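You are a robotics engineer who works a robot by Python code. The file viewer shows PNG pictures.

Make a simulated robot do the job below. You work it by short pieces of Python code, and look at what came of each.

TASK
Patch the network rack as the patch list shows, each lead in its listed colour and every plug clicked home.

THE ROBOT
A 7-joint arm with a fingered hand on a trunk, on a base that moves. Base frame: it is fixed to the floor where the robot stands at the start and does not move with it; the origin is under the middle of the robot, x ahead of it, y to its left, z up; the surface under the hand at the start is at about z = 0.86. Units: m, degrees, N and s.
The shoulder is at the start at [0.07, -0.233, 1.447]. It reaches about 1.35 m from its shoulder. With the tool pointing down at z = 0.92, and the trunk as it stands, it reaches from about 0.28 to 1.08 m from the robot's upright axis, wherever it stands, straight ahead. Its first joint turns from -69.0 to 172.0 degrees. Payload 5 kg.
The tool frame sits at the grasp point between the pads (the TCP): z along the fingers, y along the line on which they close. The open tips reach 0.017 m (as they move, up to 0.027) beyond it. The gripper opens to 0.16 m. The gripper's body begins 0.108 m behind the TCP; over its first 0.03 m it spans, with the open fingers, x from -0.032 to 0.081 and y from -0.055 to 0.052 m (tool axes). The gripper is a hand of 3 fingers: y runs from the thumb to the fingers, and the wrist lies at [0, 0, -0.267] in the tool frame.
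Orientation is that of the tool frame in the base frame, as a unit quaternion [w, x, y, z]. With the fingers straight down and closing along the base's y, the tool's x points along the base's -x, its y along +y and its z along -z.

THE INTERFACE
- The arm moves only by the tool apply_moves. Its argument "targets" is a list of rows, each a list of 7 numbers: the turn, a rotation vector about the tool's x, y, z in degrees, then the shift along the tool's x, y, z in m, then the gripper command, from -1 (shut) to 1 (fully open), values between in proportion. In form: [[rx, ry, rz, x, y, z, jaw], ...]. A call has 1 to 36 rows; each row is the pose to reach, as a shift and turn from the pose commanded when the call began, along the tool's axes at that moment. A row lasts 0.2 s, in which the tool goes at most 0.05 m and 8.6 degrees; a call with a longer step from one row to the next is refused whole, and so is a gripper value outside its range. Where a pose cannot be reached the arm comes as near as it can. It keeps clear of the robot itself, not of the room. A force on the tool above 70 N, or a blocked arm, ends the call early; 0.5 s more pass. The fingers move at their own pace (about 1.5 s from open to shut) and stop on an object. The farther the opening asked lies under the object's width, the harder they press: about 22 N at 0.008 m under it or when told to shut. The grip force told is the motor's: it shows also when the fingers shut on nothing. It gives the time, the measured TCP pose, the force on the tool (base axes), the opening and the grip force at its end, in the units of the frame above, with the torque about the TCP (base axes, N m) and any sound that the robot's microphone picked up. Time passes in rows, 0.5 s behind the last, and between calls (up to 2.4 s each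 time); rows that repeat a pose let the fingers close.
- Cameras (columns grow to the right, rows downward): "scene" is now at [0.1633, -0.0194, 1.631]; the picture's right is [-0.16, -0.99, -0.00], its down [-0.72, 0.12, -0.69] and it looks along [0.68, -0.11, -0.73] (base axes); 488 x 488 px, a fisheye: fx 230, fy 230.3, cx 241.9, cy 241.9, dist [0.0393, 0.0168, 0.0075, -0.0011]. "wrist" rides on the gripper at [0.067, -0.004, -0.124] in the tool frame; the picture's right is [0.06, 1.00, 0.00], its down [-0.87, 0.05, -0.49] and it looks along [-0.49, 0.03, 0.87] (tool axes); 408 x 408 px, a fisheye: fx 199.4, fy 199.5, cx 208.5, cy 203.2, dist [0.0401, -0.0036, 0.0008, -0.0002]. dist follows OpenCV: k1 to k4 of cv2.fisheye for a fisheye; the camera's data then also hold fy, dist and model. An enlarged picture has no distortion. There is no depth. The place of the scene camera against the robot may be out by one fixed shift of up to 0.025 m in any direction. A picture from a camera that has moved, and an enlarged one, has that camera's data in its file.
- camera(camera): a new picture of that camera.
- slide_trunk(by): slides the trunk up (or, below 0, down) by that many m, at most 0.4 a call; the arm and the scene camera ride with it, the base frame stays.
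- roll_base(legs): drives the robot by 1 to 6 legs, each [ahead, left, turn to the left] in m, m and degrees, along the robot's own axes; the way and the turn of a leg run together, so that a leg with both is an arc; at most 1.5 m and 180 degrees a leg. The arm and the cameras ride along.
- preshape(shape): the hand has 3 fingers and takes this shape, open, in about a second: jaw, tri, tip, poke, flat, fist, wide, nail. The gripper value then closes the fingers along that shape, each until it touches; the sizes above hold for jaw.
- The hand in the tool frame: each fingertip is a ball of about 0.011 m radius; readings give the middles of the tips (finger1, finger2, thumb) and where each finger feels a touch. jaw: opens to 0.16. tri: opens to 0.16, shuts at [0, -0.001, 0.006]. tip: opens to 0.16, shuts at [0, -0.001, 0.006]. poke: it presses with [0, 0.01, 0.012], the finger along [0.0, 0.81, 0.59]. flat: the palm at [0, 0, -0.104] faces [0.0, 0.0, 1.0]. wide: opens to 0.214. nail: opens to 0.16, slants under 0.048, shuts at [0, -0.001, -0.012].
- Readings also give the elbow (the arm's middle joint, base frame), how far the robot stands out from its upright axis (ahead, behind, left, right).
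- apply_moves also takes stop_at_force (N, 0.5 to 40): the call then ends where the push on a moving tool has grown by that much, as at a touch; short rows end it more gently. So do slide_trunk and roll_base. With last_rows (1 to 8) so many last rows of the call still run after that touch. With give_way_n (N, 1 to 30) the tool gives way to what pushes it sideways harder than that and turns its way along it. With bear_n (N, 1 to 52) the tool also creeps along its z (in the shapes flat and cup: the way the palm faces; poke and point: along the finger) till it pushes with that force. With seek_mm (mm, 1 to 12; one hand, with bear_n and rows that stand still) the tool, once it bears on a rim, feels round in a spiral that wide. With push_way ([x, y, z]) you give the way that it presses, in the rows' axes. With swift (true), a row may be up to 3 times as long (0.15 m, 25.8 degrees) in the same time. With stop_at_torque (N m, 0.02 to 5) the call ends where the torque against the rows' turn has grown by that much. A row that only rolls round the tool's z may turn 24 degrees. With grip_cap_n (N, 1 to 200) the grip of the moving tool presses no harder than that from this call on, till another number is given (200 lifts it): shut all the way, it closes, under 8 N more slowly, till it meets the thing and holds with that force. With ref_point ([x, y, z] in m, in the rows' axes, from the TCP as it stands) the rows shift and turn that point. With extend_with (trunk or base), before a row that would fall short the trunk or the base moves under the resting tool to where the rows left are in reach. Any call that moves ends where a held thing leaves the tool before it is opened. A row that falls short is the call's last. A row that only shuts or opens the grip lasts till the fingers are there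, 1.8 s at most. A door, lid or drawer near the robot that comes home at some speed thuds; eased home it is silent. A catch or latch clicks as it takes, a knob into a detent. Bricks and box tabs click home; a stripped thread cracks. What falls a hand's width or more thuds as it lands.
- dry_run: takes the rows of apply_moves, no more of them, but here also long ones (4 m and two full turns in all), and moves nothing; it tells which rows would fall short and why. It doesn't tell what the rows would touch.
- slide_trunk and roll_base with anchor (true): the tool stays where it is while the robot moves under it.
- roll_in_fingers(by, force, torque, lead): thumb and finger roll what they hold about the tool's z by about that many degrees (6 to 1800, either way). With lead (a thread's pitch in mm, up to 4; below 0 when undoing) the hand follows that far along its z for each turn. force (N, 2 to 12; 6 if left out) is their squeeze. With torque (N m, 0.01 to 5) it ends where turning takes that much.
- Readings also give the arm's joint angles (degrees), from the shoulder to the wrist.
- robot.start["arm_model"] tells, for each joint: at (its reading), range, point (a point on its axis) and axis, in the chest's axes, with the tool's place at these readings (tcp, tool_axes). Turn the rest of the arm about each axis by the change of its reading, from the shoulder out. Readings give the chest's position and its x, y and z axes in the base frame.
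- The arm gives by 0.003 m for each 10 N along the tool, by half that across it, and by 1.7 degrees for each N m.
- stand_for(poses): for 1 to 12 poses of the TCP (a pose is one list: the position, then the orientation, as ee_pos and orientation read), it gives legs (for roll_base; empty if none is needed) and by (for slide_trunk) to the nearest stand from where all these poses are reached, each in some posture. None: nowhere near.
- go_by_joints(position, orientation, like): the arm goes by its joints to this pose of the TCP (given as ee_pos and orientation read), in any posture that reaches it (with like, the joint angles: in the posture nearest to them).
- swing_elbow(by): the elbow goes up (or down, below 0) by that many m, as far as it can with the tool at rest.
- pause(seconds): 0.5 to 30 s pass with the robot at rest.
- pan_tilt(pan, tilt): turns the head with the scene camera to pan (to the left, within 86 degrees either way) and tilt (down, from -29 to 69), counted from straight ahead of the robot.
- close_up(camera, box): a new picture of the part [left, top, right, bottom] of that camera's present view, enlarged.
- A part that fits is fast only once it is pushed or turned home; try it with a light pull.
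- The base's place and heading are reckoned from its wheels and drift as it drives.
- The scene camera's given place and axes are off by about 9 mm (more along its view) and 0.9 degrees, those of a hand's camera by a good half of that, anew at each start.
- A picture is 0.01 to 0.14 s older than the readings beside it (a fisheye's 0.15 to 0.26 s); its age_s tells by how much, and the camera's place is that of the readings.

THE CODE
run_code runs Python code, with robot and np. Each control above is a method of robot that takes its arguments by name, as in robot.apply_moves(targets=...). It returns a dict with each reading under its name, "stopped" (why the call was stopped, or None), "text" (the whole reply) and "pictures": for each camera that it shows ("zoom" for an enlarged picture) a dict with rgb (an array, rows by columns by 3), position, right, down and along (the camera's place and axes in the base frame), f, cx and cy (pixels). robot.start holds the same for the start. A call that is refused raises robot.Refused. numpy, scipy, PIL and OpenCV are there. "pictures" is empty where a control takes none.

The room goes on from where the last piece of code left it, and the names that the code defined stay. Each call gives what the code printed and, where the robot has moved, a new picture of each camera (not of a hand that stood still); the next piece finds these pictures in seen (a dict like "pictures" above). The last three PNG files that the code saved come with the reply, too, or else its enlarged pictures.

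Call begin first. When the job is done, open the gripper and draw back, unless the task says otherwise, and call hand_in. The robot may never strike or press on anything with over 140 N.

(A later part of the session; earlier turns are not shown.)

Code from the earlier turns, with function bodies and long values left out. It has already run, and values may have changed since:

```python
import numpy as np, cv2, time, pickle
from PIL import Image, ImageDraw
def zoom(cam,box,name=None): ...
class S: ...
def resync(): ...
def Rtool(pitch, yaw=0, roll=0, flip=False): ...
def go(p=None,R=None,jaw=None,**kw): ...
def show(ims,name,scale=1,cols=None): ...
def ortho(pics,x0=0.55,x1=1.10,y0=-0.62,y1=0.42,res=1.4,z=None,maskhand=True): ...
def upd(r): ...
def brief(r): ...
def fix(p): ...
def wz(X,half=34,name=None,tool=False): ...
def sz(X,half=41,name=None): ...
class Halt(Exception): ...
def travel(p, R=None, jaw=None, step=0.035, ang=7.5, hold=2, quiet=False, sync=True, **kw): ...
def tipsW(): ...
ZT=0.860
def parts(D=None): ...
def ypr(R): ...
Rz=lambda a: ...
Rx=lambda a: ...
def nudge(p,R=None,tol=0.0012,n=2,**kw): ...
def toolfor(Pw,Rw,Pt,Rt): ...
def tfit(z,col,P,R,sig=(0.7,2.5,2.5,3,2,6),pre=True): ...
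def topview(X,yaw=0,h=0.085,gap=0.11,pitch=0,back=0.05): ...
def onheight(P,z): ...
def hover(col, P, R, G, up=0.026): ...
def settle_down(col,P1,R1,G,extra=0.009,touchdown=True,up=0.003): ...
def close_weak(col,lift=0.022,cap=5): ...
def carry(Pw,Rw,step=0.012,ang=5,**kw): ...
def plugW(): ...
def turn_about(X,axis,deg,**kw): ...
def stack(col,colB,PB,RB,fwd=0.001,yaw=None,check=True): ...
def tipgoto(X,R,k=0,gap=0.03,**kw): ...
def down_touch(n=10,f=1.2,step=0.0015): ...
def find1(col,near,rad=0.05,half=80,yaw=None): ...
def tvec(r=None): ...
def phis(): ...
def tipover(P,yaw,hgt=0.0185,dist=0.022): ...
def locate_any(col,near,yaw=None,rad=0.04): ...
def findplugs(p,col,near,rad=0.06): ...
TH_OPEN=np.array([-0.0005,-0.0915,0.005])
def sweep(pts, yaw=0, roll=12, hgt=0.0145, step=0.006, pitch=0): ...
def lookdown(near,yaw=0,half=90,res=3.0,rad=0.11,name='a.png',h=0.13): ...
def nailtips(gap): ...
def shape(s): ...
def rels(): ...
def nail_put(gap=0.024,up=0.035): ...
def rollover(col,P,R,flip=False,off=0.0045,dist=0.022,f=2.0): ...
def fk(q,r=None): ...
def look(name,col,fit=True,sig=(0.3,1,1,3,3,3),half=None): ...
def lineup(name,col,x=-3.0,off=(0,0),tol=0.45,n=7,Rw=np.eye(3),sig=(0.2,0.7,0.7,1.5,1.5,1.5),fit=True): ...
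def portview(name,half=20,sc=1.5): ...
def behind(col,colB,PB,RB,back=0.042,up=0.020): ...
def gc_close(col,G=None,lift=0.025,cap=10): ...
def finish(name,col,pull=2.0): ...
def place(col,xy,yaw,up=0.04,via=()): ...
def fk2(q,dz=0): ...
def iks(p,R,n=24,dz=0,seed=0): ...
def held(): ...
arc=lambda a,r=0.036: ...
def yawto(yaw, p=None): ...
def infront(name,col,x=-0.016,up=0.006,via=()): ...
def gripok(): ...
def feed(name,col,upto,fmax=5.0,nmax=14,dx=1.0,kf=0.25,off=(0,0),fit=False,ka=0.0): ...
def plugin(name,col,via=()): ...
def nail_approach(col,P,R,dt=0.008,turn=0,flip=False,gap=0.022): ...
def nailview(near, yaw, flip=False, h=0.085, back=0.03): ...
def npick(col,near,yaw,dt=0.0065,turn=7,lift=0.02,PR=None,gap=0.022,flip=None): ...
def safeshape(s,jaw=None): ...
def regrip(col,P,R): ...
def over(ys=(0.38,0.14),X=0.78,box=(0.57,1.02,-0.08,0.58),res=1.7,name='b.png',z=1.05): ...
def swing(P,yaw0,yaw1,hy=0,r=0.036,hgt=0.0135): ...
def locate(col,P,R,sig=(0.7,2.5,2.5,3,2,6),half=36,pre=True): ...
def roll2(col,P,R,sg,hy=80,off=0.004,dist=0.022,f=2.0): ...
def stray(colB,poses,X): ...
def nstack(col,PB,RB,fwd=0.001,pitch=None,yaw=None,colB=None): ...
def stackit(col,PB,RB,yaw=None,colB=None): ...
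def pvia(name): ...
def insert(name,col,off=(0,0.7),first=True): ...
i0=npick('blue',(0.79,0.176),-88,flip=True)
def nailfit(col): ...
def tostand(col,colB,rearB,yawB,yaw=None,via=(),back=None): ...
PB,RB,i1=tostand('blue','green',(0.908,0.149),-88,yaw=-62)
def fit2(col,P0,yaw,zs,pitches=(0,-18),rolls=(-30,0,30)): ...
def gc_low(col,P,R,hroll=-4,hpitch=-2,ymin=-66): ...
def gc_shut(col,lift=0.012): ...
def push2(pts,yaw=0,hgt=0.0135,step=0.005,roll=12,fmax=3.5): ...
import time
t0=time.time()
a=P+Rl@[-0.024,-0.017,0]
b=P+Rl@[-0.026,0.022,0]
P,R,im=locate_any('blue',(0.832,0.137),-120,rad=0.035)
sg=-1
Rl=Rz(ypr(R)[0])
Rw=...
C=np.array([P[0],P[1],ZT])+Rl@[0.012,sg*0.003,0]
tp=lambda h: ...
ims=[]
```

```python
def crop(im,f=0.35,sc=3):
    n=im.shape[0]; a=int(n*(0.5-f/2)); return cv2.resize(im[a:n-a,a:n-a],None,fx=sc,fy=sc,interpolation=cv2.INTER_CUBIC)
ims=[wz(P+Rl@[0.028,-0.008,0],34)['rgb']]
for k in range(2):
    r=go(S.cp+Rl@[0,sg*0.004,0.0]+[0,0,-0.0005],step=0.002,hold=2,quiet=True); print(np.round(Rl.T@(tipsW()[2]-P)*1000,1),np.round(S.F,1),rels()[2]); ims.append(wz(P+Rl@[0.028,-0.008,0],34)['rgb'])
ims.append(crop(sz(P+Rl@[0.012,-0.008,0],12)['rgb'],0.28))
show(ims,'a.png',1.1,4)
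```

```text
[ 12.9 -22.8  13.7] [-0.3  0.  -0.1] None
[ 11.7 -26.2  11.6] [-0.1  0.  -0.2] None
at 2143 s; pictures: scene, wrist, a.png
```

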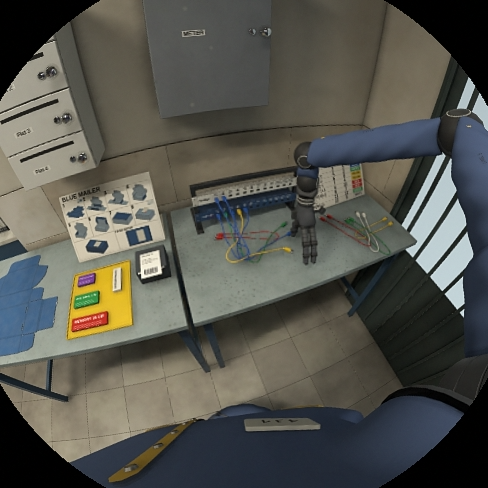

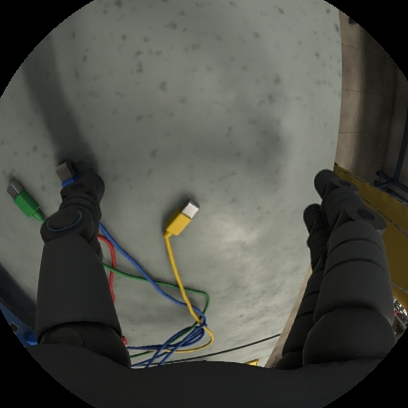

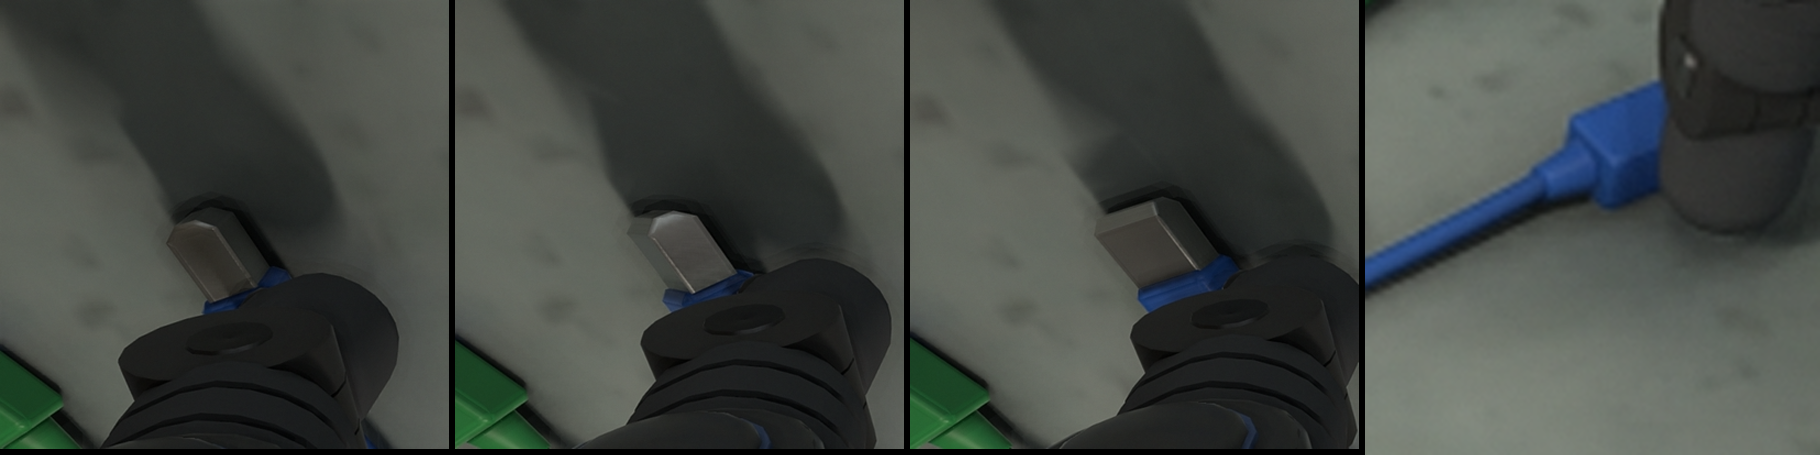

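```python
go(S.cp+Rl@[0,-0.004,0]+[0,0,0.045],step=0.015,quiet=True); upd(robot.pause(seconds=2)); resync()
c=P+Rl@[0.012,-0.012,0]; nailview(c,-86,flip=True,h=0.075); P,R,im=locate_any('blue',c,-86,rad=0.03); PG,RG,img=locate_any('green',(0.904,0.14),-70,rad=0.03); show([im,img,wz(P,110)],'a.png')
```

```text
plug [0.8419 0.153  0.8662] ypr [-80.6   0.6  -0.3] q 0.68
plug [0.9    0.1524 0.8665] ypr [-67.8  -0.1  -0.6] q 0.63
at 2153 s; pictures: scene, wrist, a.png
```

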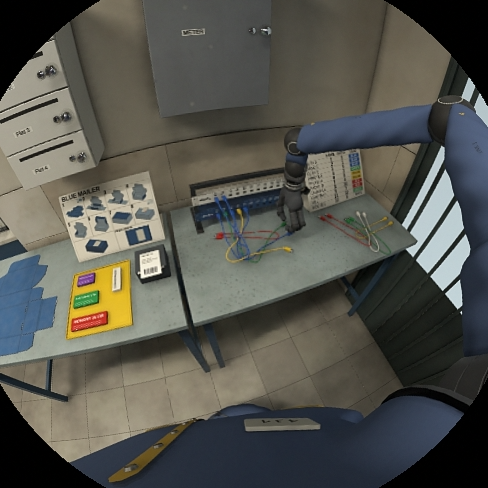

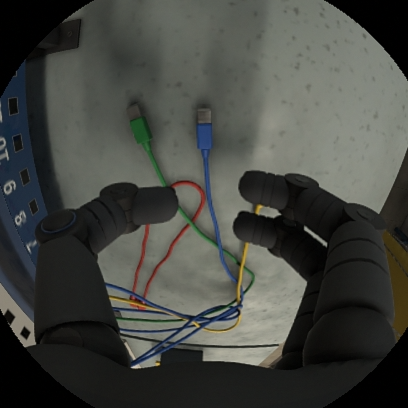

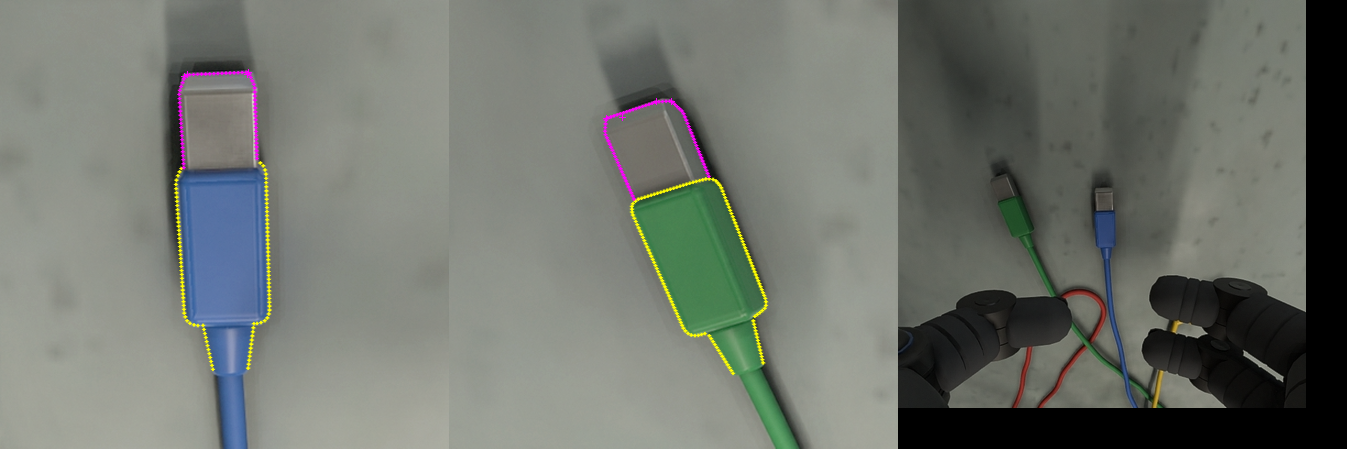

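```python
src='''
def roll2(col,P,R,sg,hy=80,off=0.003,f=2.0):
    Rl=Rz(ypr(R)[0]); Rw=Rtool(0,yaw=hy)@Rx(-12)
    if (Rw@[0,1,0])[2]<0: Rw=Rtool(0,yaw=hy)@Rx(12)
    C=np.array([P[0],P[1],ZT])+Rl@[0.012,sg*off,0]; tp=lambda h: C+[0,0,h]-Rw@TH_OPEN
    safeshape('tip'); yawto(hy); travel(tp(0.11),Rw,jaw=1,quiet=True,hold=0); travel(tp(0.06),Rw,quiet=True); nudge(tp(0.04),Rw,tol=0.001,n=2)
    resync(); go(tp(0.029),step=0.005,hold=1,quiet=True); ok=down_touch(8,f,0.001); log=[]
    for dz in [0.0005,0,-0.001,-0.0012,-0.0005,-0.0005]:
        go(S.cp+Rl@[0,sg*0.004,0]+[0,0,dz],step=0.002,hold=1,quiet=True); log.append(round(S.F[2],1))
    go(hold=2,quiet=True); print(' roll',ok,log); go(S.cp+Rl@[0,sg*0.004,0]+[0,0,0.045],step=0.015,quiet=True); return P+Rl@[0.012,sg*0.010,0]
def beside(col,colB,rearB,yawB,yaw=None,via=(),side=-0.038,past=0.025):
    y=float(np.clip(yawB,-64,45)) if yaw is None else yaw; q=np.array([rearB[0],rearB[1],ZT+0.030])+Rz(y)@[0,side,0]
    for v in via: carry(np.array(v[:3]),Rz(v[3]),step=0.015,hold=0)
    carry(q+Rz(y)@[past,0,0],Rz(y),step=0.012,hold=2); carry(q+Rz(y)@[0.002,0,0],Rz(y),step=0.008)
    if not held(): raise Halt('plug lost')
    im=nailfit(col)
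    PB,RB,im2=locate_any(colB,np.array([rearB[0],rearB[1],0])+Rz(yawB)@[0.011,0,0],yawB,rad=0.03); S.ped=(PB,RB)
    return PB,RB,[im,im2]
def stackit(col,PB,RB,yaw=None,colB=None,fwd=0.003):
    a=ypr(RB); y=float(np.clip(a[0],-64,45)) if yaw is None else yaw
    if abs(a[2])>12 or abs(y-a[0])>24: raise Halt('stand askew')
    P,R,ims=nstack(col,PB,RB,yaw=y,colB=colB,fwd=fwd)
    if abs(ypr(R)[2])>12 or S.q<0.45: show(ims,'a.png'); raise Halt('plug askew')
    return P,R,ims
'''
open('h62.py','w').write(src); exec(src)
travel(S.p+[-0.05,0,0.14],quiet=True,hold=5)
i0=npick('blue',c,-81,flip=True)
PB,RB,i1=beside('blue','green',PG,-68,yaw=-64)
show(i0[-1:]+i1+[wz(plugW()[0],120)],'a.png',0.8)
```

```text
plug [0.8438 0.1533 0.8665] ypr [-80.8   0.3  -0.2] q 0.68
plug [0.8431 0.154  0.8665] ypr [-80.4   1.8   1.5] q 0.67
 down True F [-0.8  0.2  3.7] [16.2 16.5 18.1]
Traceback (most recent call last):
  File "code177", line 28, in <module>
    i0=npick('blue',c,-81,flip=True)
Halt: fingers stand on something
at 2163 s; pictures: scene, wrist, a.png
```

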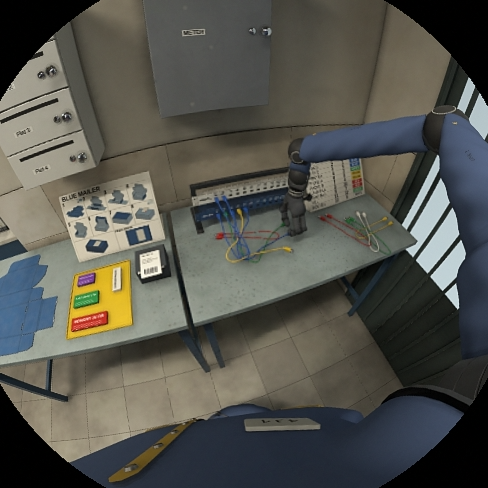

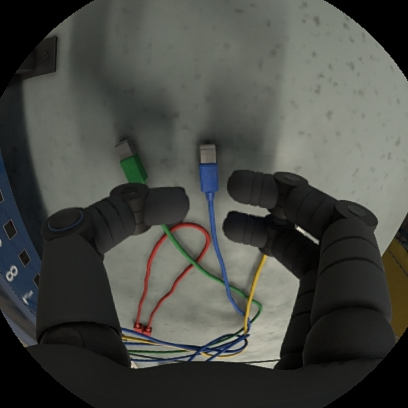

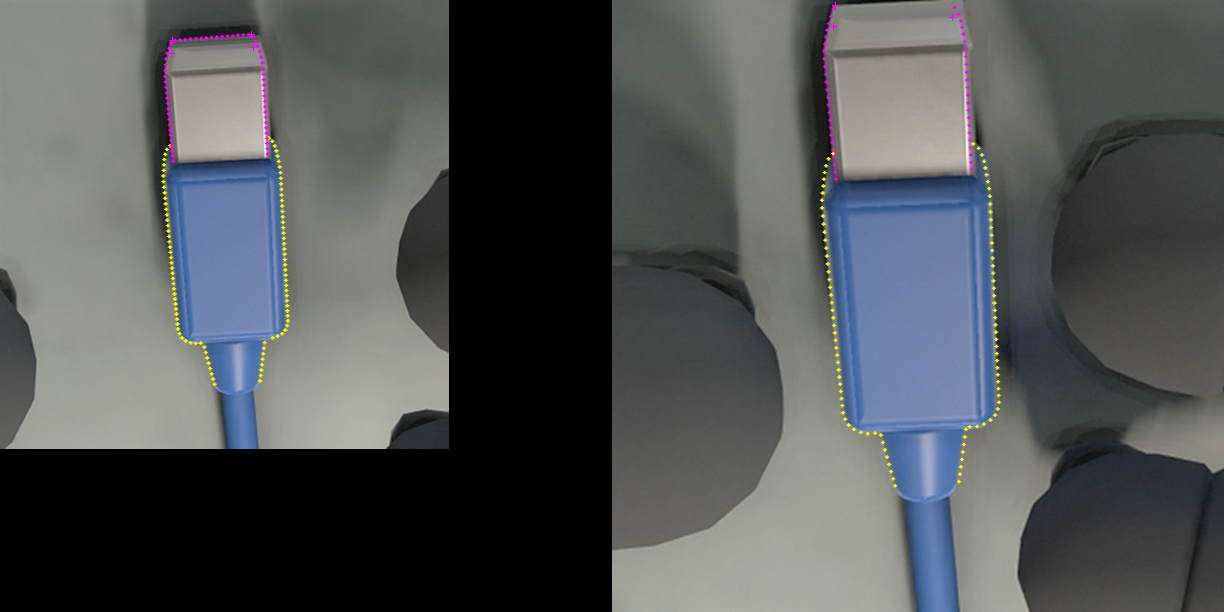

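```python
P,R=S.PR; Rl=Rz(ypr(R)[0])
go(S.cp+[0,0,-0.027],step=0.006,hold=1,quiet=True); print(np.round((tipsW()[:,2]-ZT)*1000,1),S.F)
go(S.cp+Rl@[0,-0.020,0],step=0.003,hold=2,quiet=True); go(S.cp+Rl@[0,0.004,0],step=0.003,hold=1,quiet=True); go(S.cp+[0,0,0.035],step=0.012,quiet=True)
i0=npick('blue',P+Rl@[0.012,-0.016,0],-83,flip=True)
PB,RB,i1=beside('blue','green',PG,-68,yaw=-64)
show(i0[-1:]+i1+[wz(plugW()[0],120)],'a.png',0.8)
```

```text
[17.5 17.8 19.2] [ 0.2148 -0.7706  1.5   ]
plug [0.831  0.1513 0.8662] ypr [-82.4   1.8   1.9] q 0.69
plug [0.8308 0.1507 0.8664] ypr [-82.4   1.8   1.3] q 0.67
 down True F [-1.3 -0.6  2.2] [10.1 10.5 11.8]
 lifted p=[0.8335 0.1435 0.8769] F=[ 0.   0.1 -0.2] M=[-0.02 -0.01 -0.03] gap=0.0071 g=9.8 elbY=-0.03 stop=None [[-1.5, -8.5, -0.3], [1.1, -7.9, 2.6], [2.3, 9.1, 1.1]]
plug W [0.8325 0.1501 0.8847] ypr [-82.3   2.4   0. ] q 0.63 n 74 
 tips in plug [[20.4, -15.5, 4.8], [-10.0, -10.3, 3.4], [8.2, 16.3, 5.5]]
 in hand [-63.5  -1.1  -0.4] q [0.59 0.58] [[20.4, -15.7, 4.7], [-9.9, -10.3, 4.0], [8.5, 16.1, 5.9]]
plug [0.9144 0.1457 0.8656] ypr [-61.9  -2.   -1.1] q 0.59
at 2193 s; pictures: scene, wrist, a.png
```

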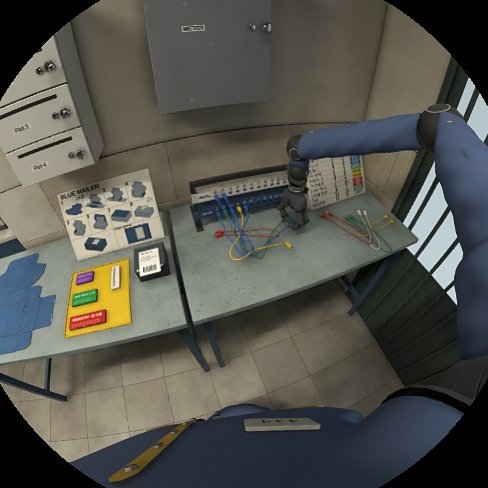

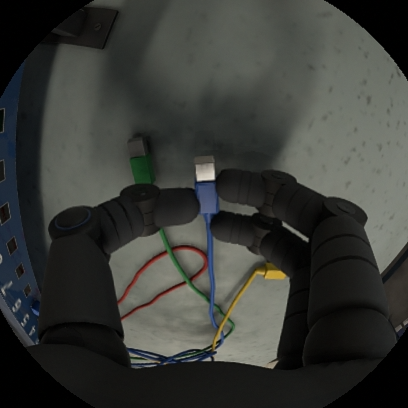

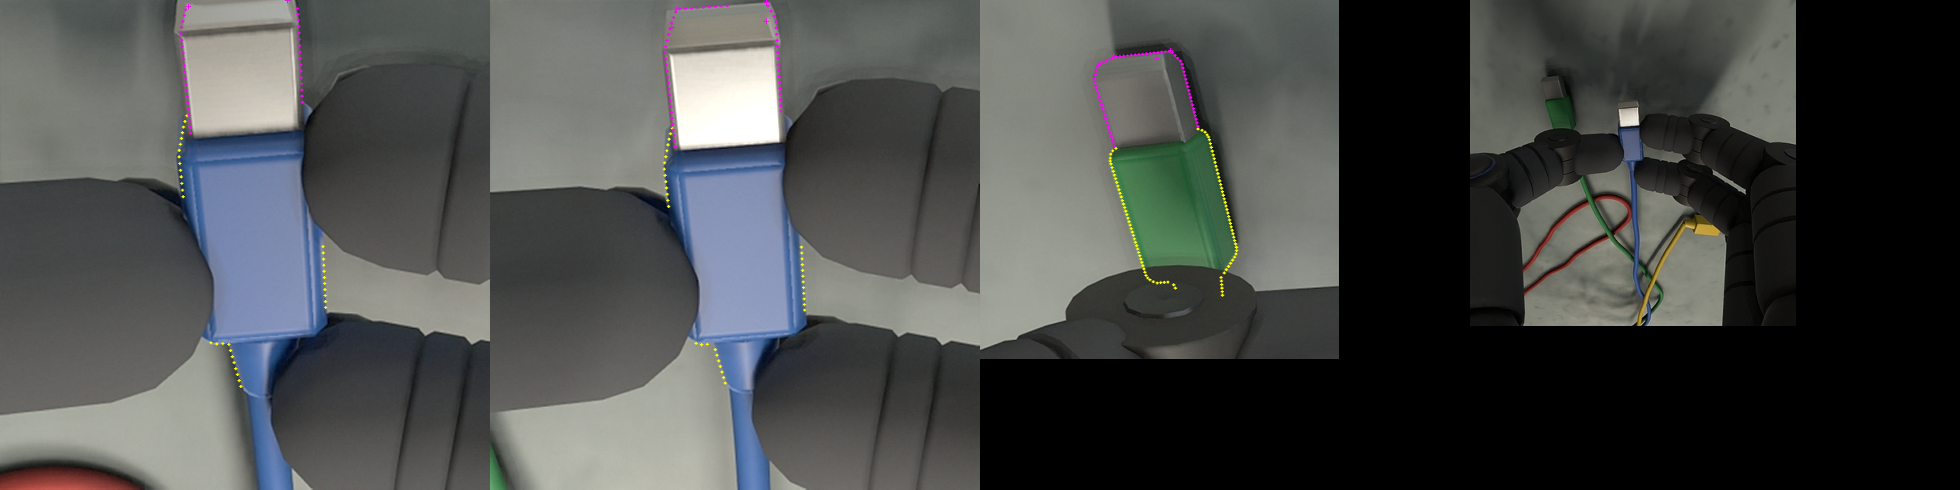

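```python
y=-55; q=np.array([PB[0],PB[1],ZT+0.028])+Rz(y)@[0.020,-0.012,0]; q[0]=min(q[0],PB[0]-0.002)
p,Rr=toolfor(q,Rz(y),S.Pt,S.Rt); resync(); r=go(p,Rr,step=0.006,ang=3,hold=1,stop_at_force=3)
p,Rr=toolfor(np.array([PB[0],PB[1],ZT+0.028])+Rz(y)@[0.003,0,0],Rz(y),S.Pt,S.Rt); r=go(p,Rr,step=0.004,hold=2,stop_at_force=3)
if not r['stopped']:
    P,R,i2=stackit('blue',PB,RB,yaw=y,colB='green'); i3=regrip('blue',P,R); show(i2+i3,'a.png',0.7,4)
```

```text
p=[0.9178 0.1135 0.88  ] F=[-0.6  0.9  0. ] M=[-0.04 -0.05  0.  ] gap=0.0069 g=10.1 elbY=0.01 stop=None ['touch: [[0.0141, 0.0055, -0.0126], [-0.0152, 0.0042, -0.0085], [0.002, -0.0067, -0.0109]]']
p=[0.9208 0.1341 0.879 ] F=[-0.   0.3  0.3] M=[ 0.   -0.01  0.02] gap=0.0069 g=10.1 elbY=0.01 stop=None ['touch: [[0.014, 0.0044, -0.0121], [-0.0142, 0.004, -0.0082], [0.0023, -0.0069, -0.0105]]']
 stray 0 mm2
 down True F [-0.6 -0.6  3. ] plug [ 0.2 -0.9  0.1]
plug [0.9139 0.1445 0.8789] ypr [-50.1  -0.9  -0.1] q 0.19
plug [0.9131 0.1446 0.879 ] ypr [-46.2  -0.6  -0.8] q 0.25
 on top [-1.7  2.5  1. ]
Traceback (most recent call last):
  File "code179", line 5, in <module>
    P,R,i2=stackit('blue',PB,RB,yaw=y,colB='green'); i3=regrip('blue',P,R); show(i2+i3,'a.png',0.7,4)
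           ~~~~~~~^^^^^^^^^^^^^^^^^^^^^^^^^^^^^^^^^
Halt: plug askew
at 2212 s; pictures: scene, wrist, a.png
```

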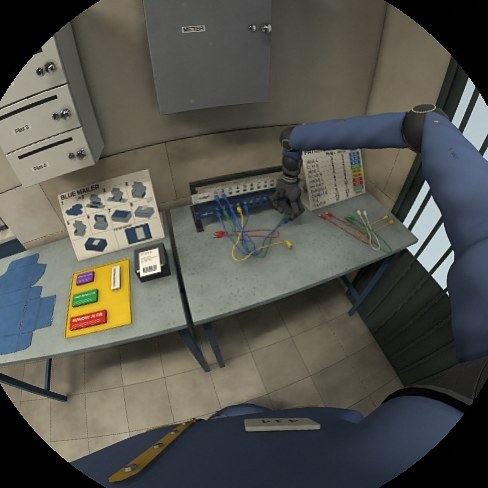

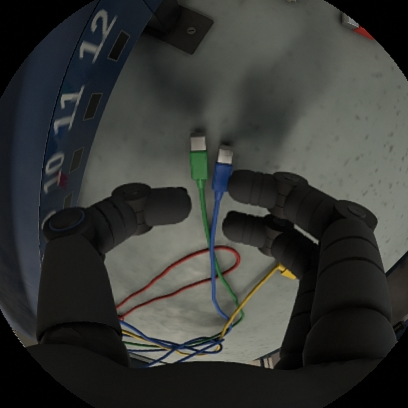

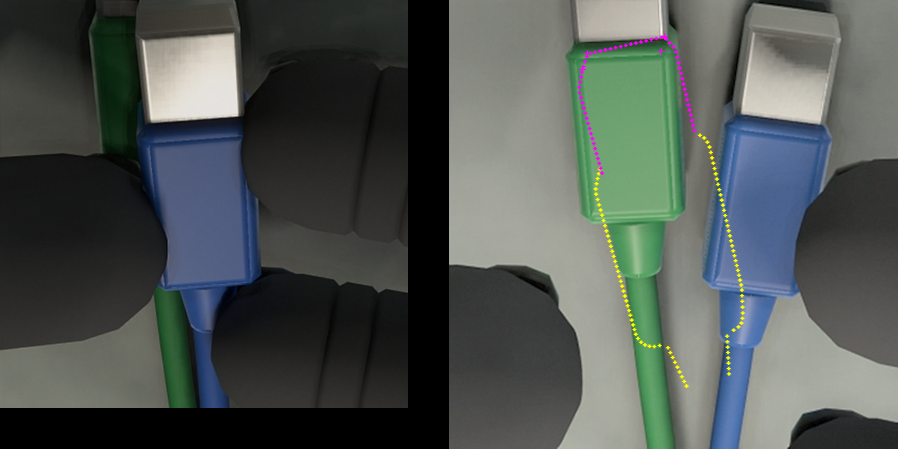

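```python
go(S.cp+[-0.01,0,0.04],step=0.012,quiet=True); safeshape('tip'); yawto(0)
travel([0.72,-0.05,1.03],Rtool(0),quiet=True); travel([0.72,-0.20,1.0],Rtool(0),jaw=1,quiet=True); print(S.elbow,S.r['joint angles'])
pics=[fix(zoom('wrist',b)) for b in ([110,20,230,140],[190,20,310,140],[148,90,268,210],[148,170,268,290],[60,60,180,180])]
im=ortho(pics,0.57,0.90,-0.36,-0.06,4.0); Image.fromarray(im).save('a.png')
```

```text
[ 0.2987 -0.1461  1.4635] [110.6, 62.5, -124.8, 78.7, -75.6, 12.0, 4.7]
at 2221 s; pictures: scene, wrist, a.png
```

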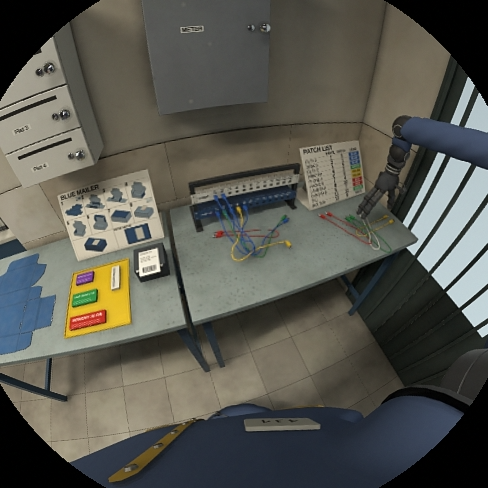

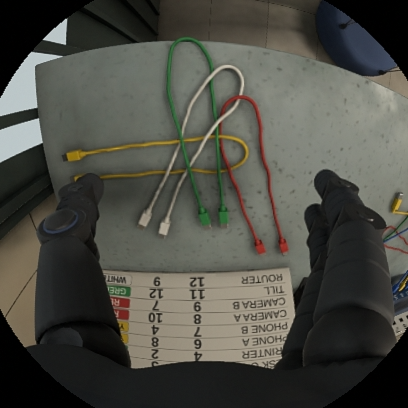

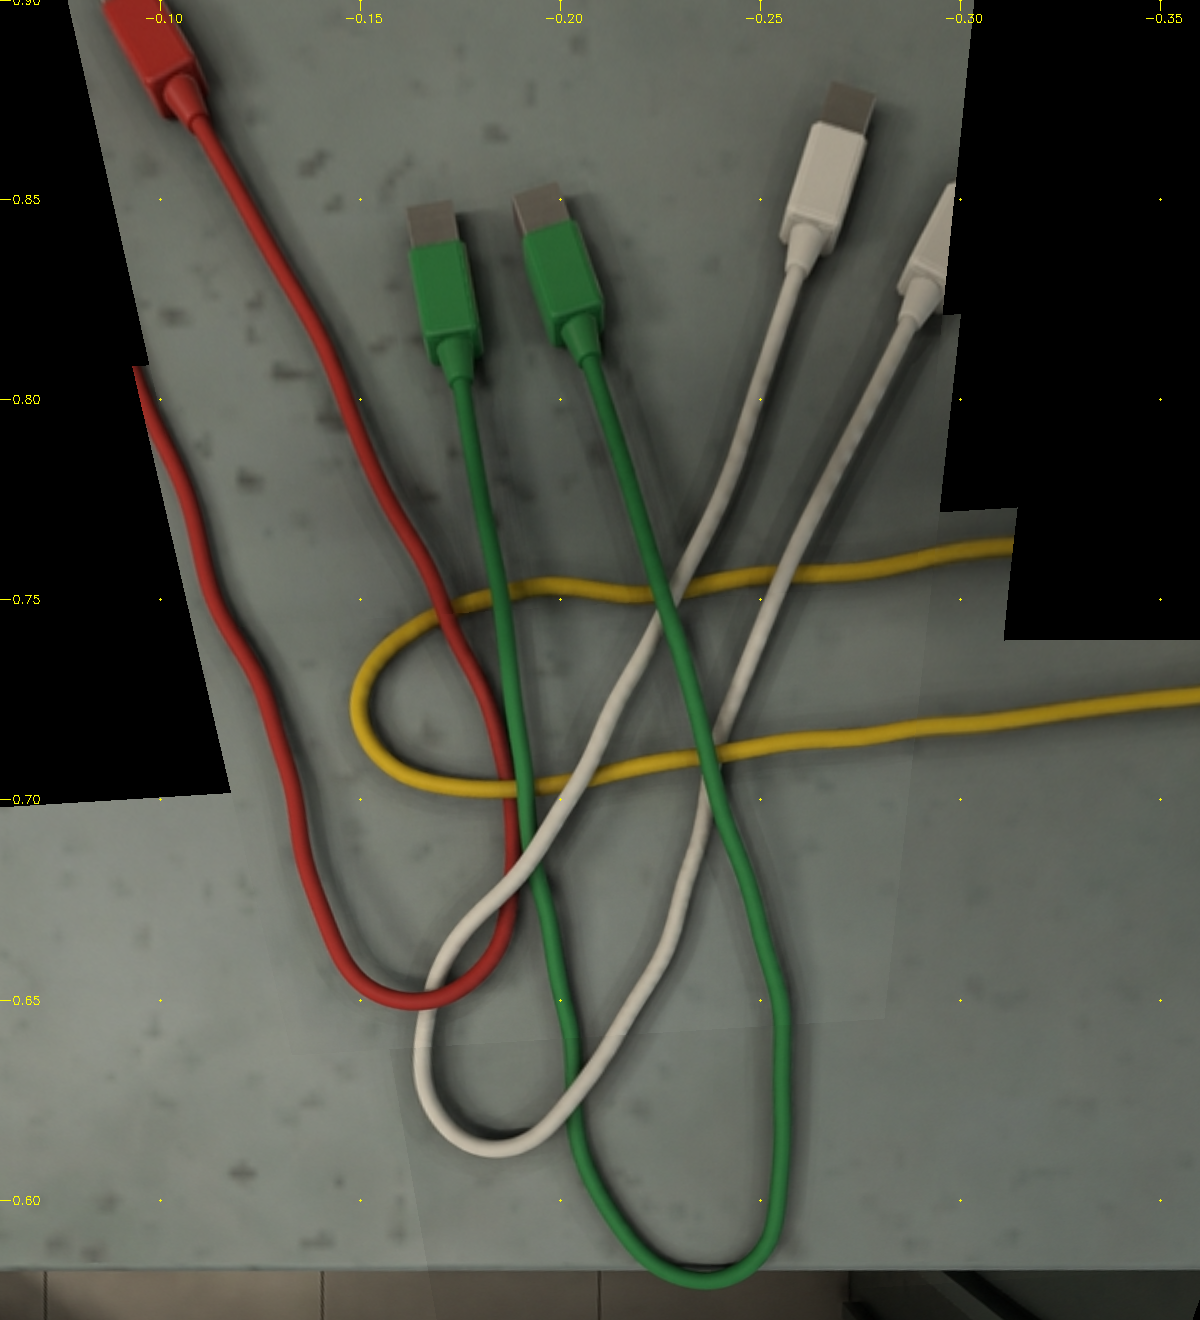

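```python
import inspect, os, glob
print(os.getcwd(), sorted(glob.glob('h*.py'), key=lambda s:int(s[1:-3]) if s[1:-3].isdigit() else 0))
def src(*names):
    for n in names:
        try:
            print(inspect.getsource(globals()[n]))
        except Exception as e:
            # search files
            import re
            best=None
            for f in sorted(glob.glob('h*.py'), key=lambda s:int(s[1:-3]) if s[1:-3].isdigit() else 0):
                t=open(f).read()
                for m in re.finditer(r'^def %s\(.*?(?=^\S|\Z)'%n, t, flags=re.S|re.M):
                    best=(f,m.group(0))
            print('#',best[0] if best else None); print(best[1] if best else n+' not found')
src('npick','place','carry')
```

```text
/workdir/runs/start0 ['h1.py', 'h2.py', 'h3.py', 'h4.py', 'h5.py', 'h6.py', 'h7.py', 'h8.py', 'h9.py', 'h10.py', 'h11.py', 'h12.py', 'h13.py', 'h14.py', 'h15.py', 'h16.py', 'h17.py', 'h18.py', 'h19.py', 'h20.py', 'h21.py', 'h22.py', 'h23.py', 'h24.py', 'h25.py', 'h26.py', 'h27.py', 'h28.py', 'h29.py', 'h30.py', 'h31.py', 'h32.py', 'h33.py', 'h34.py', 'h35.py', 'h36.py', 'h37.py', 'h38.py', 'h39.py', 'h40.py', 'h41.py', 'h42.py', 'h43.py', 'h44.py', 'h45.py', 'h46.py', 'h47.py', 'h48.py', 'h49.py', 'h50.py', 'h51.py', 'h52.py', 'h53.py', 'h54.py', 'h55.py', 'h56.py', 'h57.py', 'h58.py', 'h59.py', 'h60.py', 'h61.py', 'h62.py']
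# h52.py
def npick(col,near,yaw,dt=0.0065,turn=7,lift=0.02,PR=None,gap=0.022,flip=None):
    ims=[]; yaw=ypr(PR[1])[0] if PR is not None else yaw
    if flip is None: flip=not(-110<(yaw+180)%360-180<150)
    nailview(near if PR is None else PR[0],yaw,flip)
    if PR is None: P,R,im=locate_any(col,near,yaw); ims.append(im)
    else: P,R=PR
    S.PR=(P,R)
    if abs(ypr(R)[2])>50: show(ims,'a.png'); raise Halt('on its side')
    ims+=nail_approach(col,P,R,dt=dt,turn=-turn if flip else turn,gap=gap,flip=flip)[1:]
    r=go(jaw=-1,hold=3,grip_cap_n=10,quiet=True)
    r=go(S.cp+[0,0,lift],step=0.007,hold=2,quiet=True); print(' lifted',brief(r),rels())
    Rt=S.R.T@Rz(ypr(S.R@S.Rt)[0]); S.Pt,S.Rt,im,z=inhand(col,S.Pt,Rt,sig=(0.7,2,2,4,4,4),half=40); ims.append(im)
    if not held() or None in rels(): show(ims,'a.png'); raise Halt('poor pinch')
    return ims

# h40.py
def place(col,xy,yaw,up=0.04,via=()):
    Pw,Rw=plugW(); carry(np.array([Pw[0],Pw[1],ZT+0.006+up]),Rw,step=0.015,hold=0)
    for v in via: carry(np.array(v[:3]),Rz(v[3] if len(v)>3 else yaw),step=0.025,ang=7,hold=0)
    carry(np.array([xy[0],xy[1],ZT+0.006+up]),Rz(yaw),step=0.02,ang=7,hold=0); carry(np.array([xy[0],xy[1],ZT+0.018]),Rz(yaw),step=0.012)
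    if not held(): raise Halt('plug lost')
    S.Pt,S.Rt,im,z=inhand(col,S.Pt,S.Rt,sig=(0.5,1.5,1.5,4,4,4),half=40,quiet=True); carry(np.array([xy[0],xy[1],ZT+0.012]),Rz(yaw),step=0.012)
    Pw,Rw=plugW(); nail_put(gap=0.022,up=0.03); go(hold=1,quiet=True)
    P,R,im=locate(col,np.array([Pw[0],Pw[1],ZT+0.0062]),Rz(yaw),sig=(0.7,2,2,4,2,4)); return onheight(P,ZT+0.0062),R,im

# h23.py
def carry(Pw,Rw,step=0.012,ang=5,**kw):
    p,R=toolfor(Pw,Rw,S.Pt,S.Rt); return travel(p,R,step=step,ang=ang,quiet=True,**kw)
at 2221 s; pictures: none, as the robot has not moved
```

```python
im=over(ys=(0.38,0.14,-0.12),X=0.78,box=(0.57,1.02,-0.44,0.58),res=1.7,z=1.10)
```

```text
at 2231 s; pictures: scene, wrist, b.png
```

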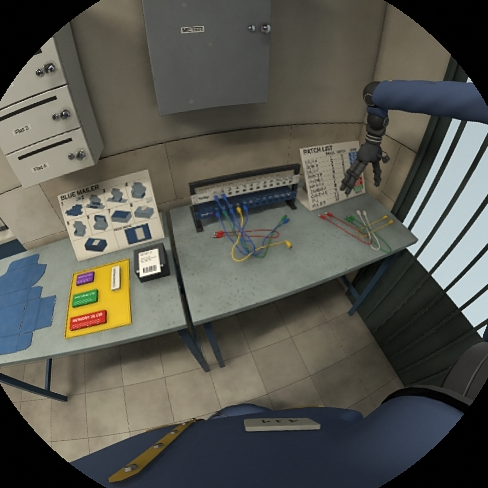

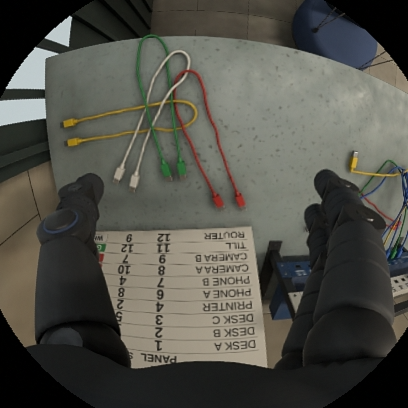

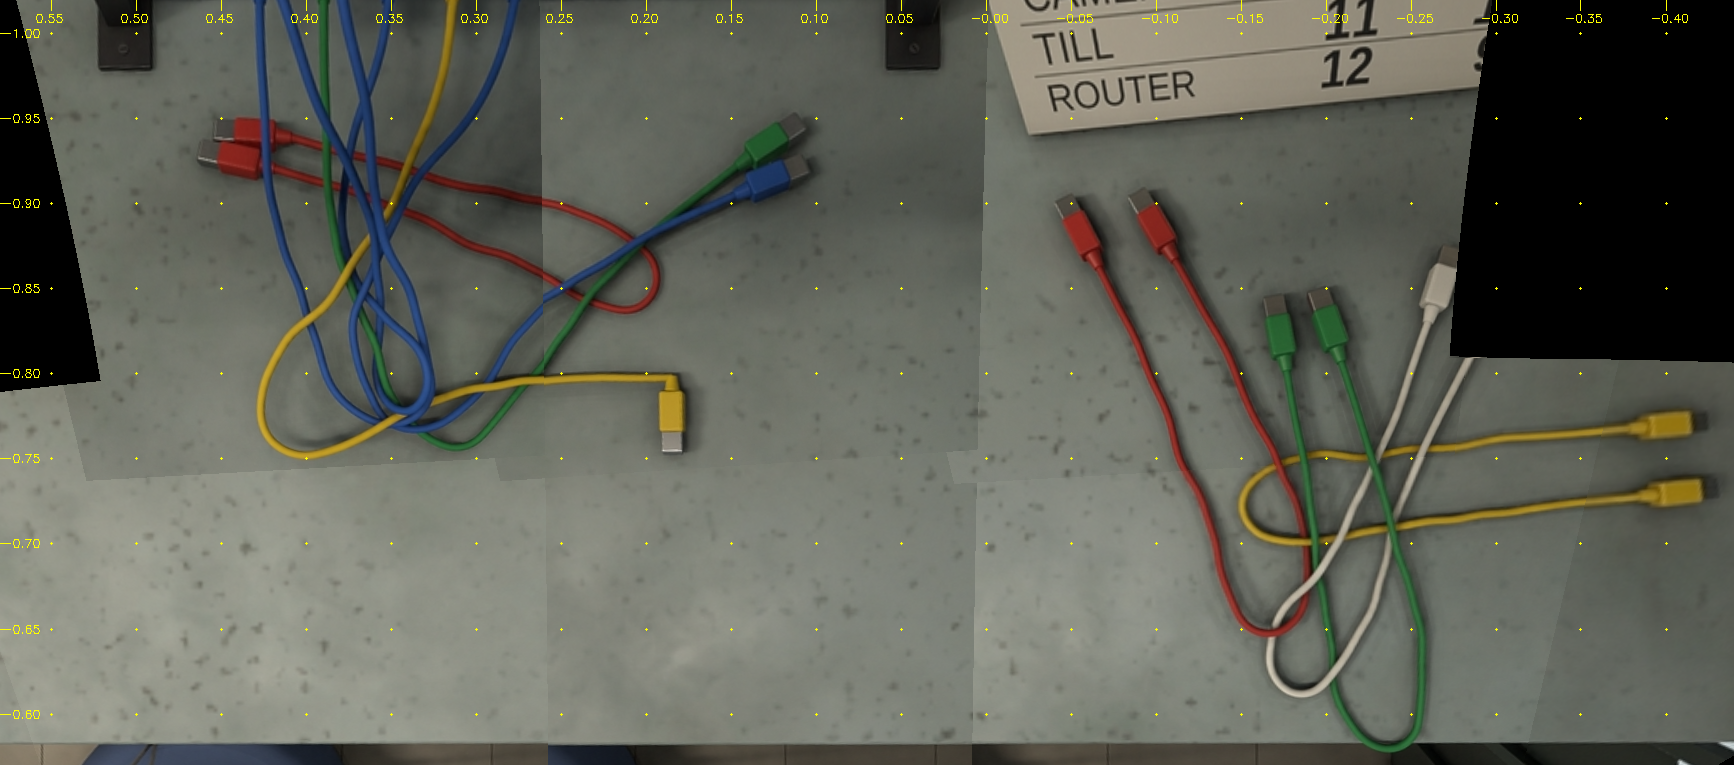

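```python
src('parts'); print([ (np.round(V.min(0)*1000,1).tolist(),np.round(V.max(0)*1000,1).tolist()) for V in parts()])
push2([(0.795,-0.195),(0.803,-0.183),(0.818,-0.170),(0.826,-0.155),(0.826,-0.130)],yaw=80)
im=lookdown((0.78,-0.19),rad=0.13)
```

```text
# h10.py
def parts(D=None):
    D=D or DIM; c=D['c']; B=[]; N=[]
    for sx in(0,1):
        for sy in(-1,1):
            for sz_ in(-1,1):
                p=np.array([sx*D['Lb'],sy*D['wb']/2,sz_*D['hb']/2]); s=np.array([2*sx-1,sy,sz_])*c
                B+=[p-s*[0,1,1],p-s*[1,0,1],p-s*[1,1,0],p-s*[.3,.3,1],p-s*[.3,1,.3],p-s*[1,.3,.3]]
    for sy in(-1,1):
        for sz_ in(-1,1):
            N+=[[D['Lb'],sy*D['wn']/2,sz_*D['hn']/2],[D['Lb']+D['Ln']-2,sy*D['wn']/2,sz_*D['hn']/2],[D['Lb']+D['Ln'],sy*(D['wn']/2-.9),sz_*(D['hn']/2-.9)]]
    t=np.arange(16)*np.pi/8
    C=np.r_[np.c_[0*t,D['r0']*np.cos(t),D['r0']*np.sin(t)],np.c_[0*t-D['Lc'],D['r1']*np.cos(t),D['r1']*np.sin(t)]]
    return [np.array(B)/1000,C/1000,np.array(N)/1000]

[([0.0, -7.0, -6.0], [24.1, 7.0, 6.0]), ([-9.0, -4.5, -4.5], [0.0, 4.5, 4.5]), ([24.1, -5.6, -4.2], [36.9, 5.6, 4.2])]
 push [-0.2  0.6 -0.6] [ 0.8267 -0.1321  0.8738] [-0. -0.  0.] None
at 2249 s; pictures: scene, wrist, a.png
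```

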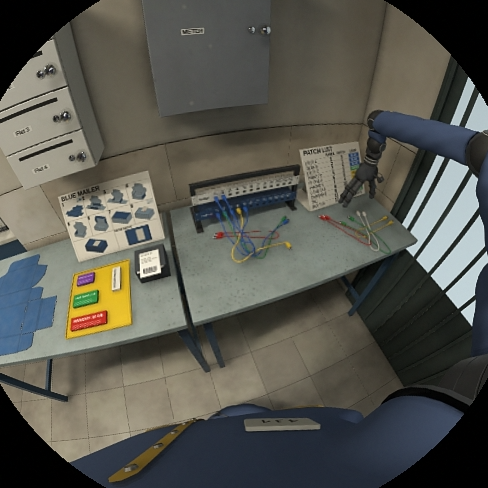

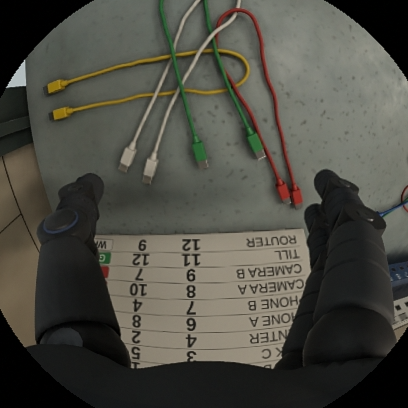

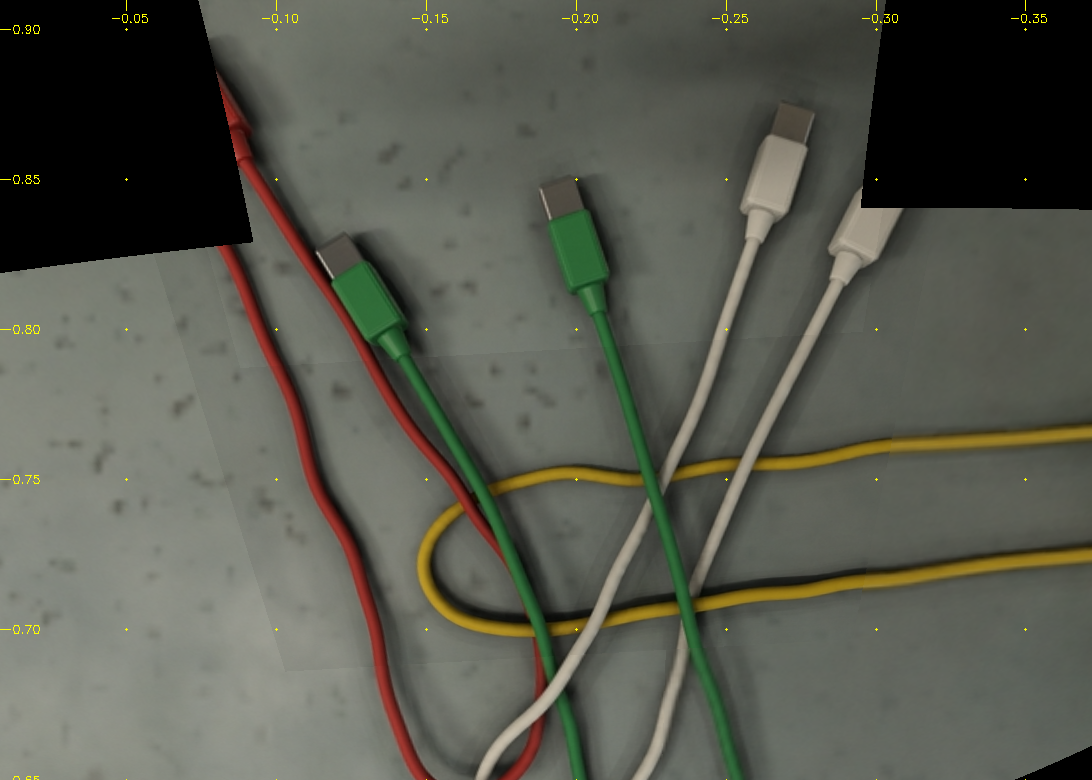

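```python
try:
    ims=npick('green',(0.826,-0.200),15,flip=False); show(ims,'a.png',0.8,3)
except Halt as e: print('HALT',e)
```

```text
plug [ 0.8147 -0.2054  0.8661] ypr [ 18.2  -2.9 103.5] q 0.61
HALT on its side
at 2254 s; pictures: scene, wrist, a.png
```

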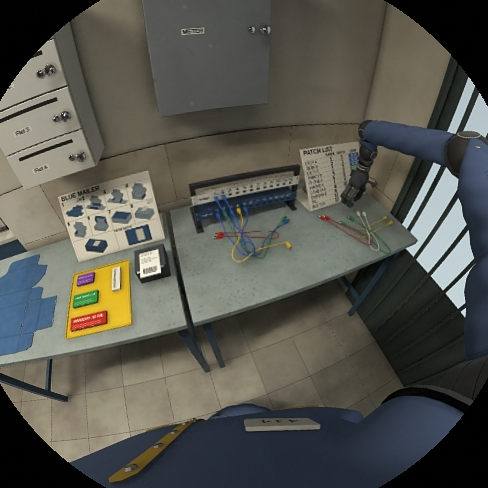

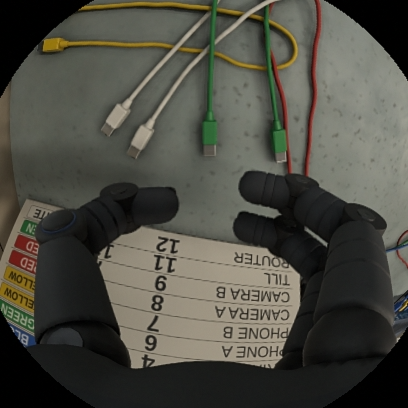

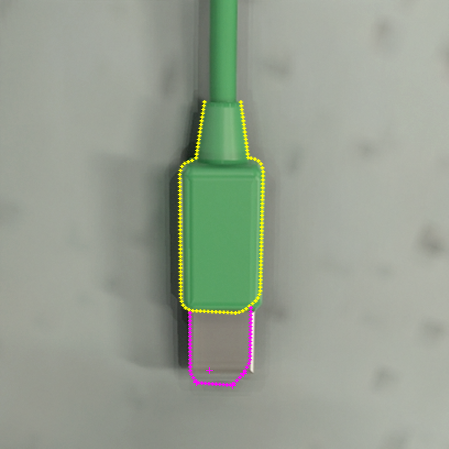

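```python
try:
    P,R,im=locate('green',np.array([0.8147,-0.2054,ZT+0.0062]),Rz(15),sig=(0.7,1.5,1.5,3,2,3)); P=onheight(P,ZT+0.0062)
    ims=[im]+npick('green',None,15,flip=False,PR=(P,R)); show(ims,'a.png',0.8,3)
except Halt as e: print('HALT',e)
```

```text
plug [ 0.8153 -0.2053  0.8656] ypr [18.1  3.4  0.9] q 0.60
plug [ 0.815  -0.2044  0.866 ] ypr [18.3  3.1  2.4] q 0.62
 down True F [ 0.3 -1.2  5. ] [10.3  9.3 10.5]
 lifted p=[ 0.823  -0.2014  0.8778] F=[ 0.  -0.3 -0. ] M=[-0.01 -0.   -0.01] gap=0.0098 g=10.0 elbY=-0.09 stop=None [[-1.1, -9.0, 2.6], [0.0, -7.8, -1.1], [-0.9, 8.1, 0.4]]
plug W [ 0.8156 -0.2035  0.8882] ypr [18.   5.2 -4.7] q 0.46 n 112 
 tips in plug [[-10.2, 11.1, 3.7], [20.0, 14.5, 5.2], [9.3, -15.8, 3.5]]
at 2268 s; pictures: scene, wrist, a.png
```

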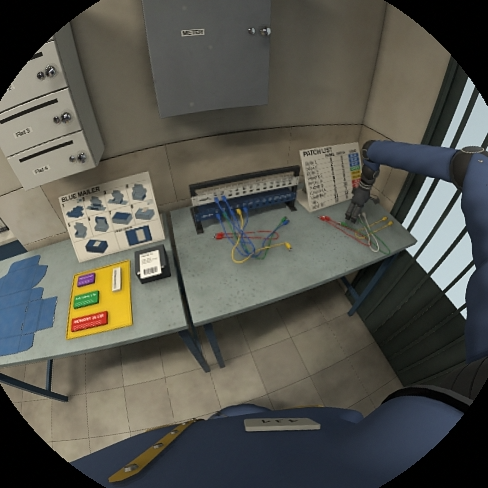

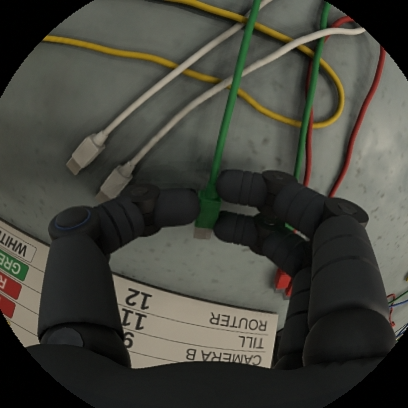

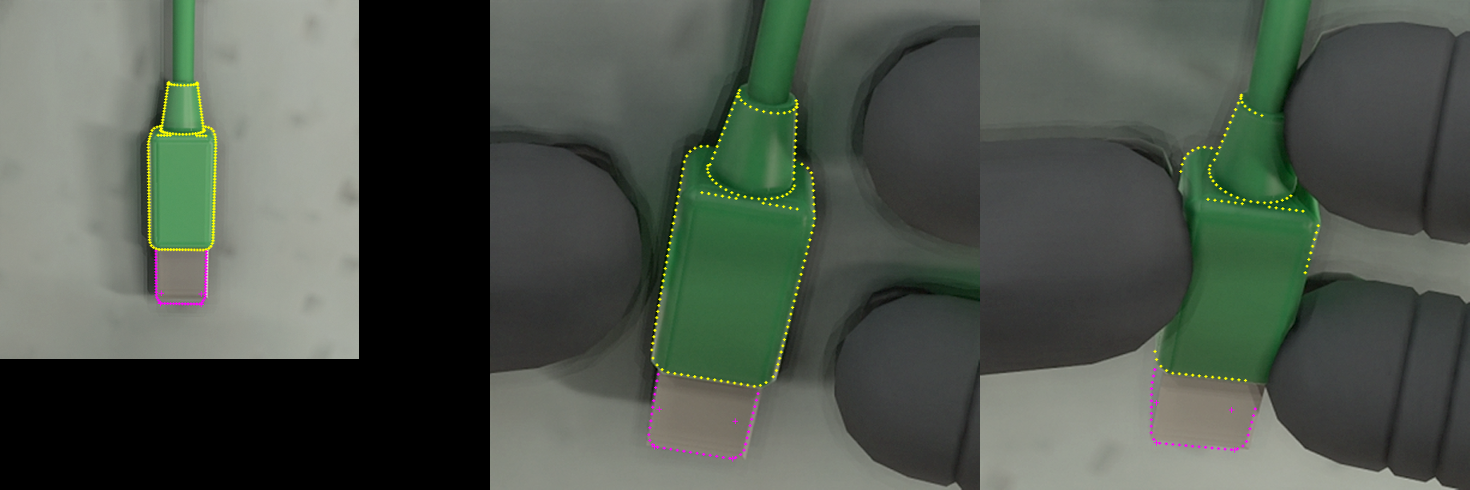

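```python
try:
    ims=[]
    for v in [(0.78,-0.19,1.02),(0.72,-0.18,1.15),(0.70,-0.17,1.24)]:
        r=carry(np.array(v),Rz(18),step=0.015,hold=1); print(brief(r),held())
        ims.append(sz([0.72,-0.2,0.97],75))
    show(ims,'a.png',1.0,3)
except Halt as e: print('HALT',e)
```

```text
p=[ 0.7881 -0.1876  1.0081] F=[-0.8 -0.4 -0.1] M=[ 0.02 -0.04  0.  ] gap=0.0097 g=9.9 elbY=-0.13 stop=None True
p=[ 0.7287 -0.1762  1.1421] F=[-0.3 -0.2 -1.3] M=[ 0.01 -0.02 -0.05] gap=0.0097 g=9.8 elbY=-0.14 stop=None True
p=[ 0.7086 -0.1656  1.2301] F=[ 0.   0.6 -0.2] M=[-0.02  0.01  0.  ] gap=0.0095 g=9.9 elbY=-0.13 stop=None True
at 2283 s; pictures: scene, wrist, a.png
```

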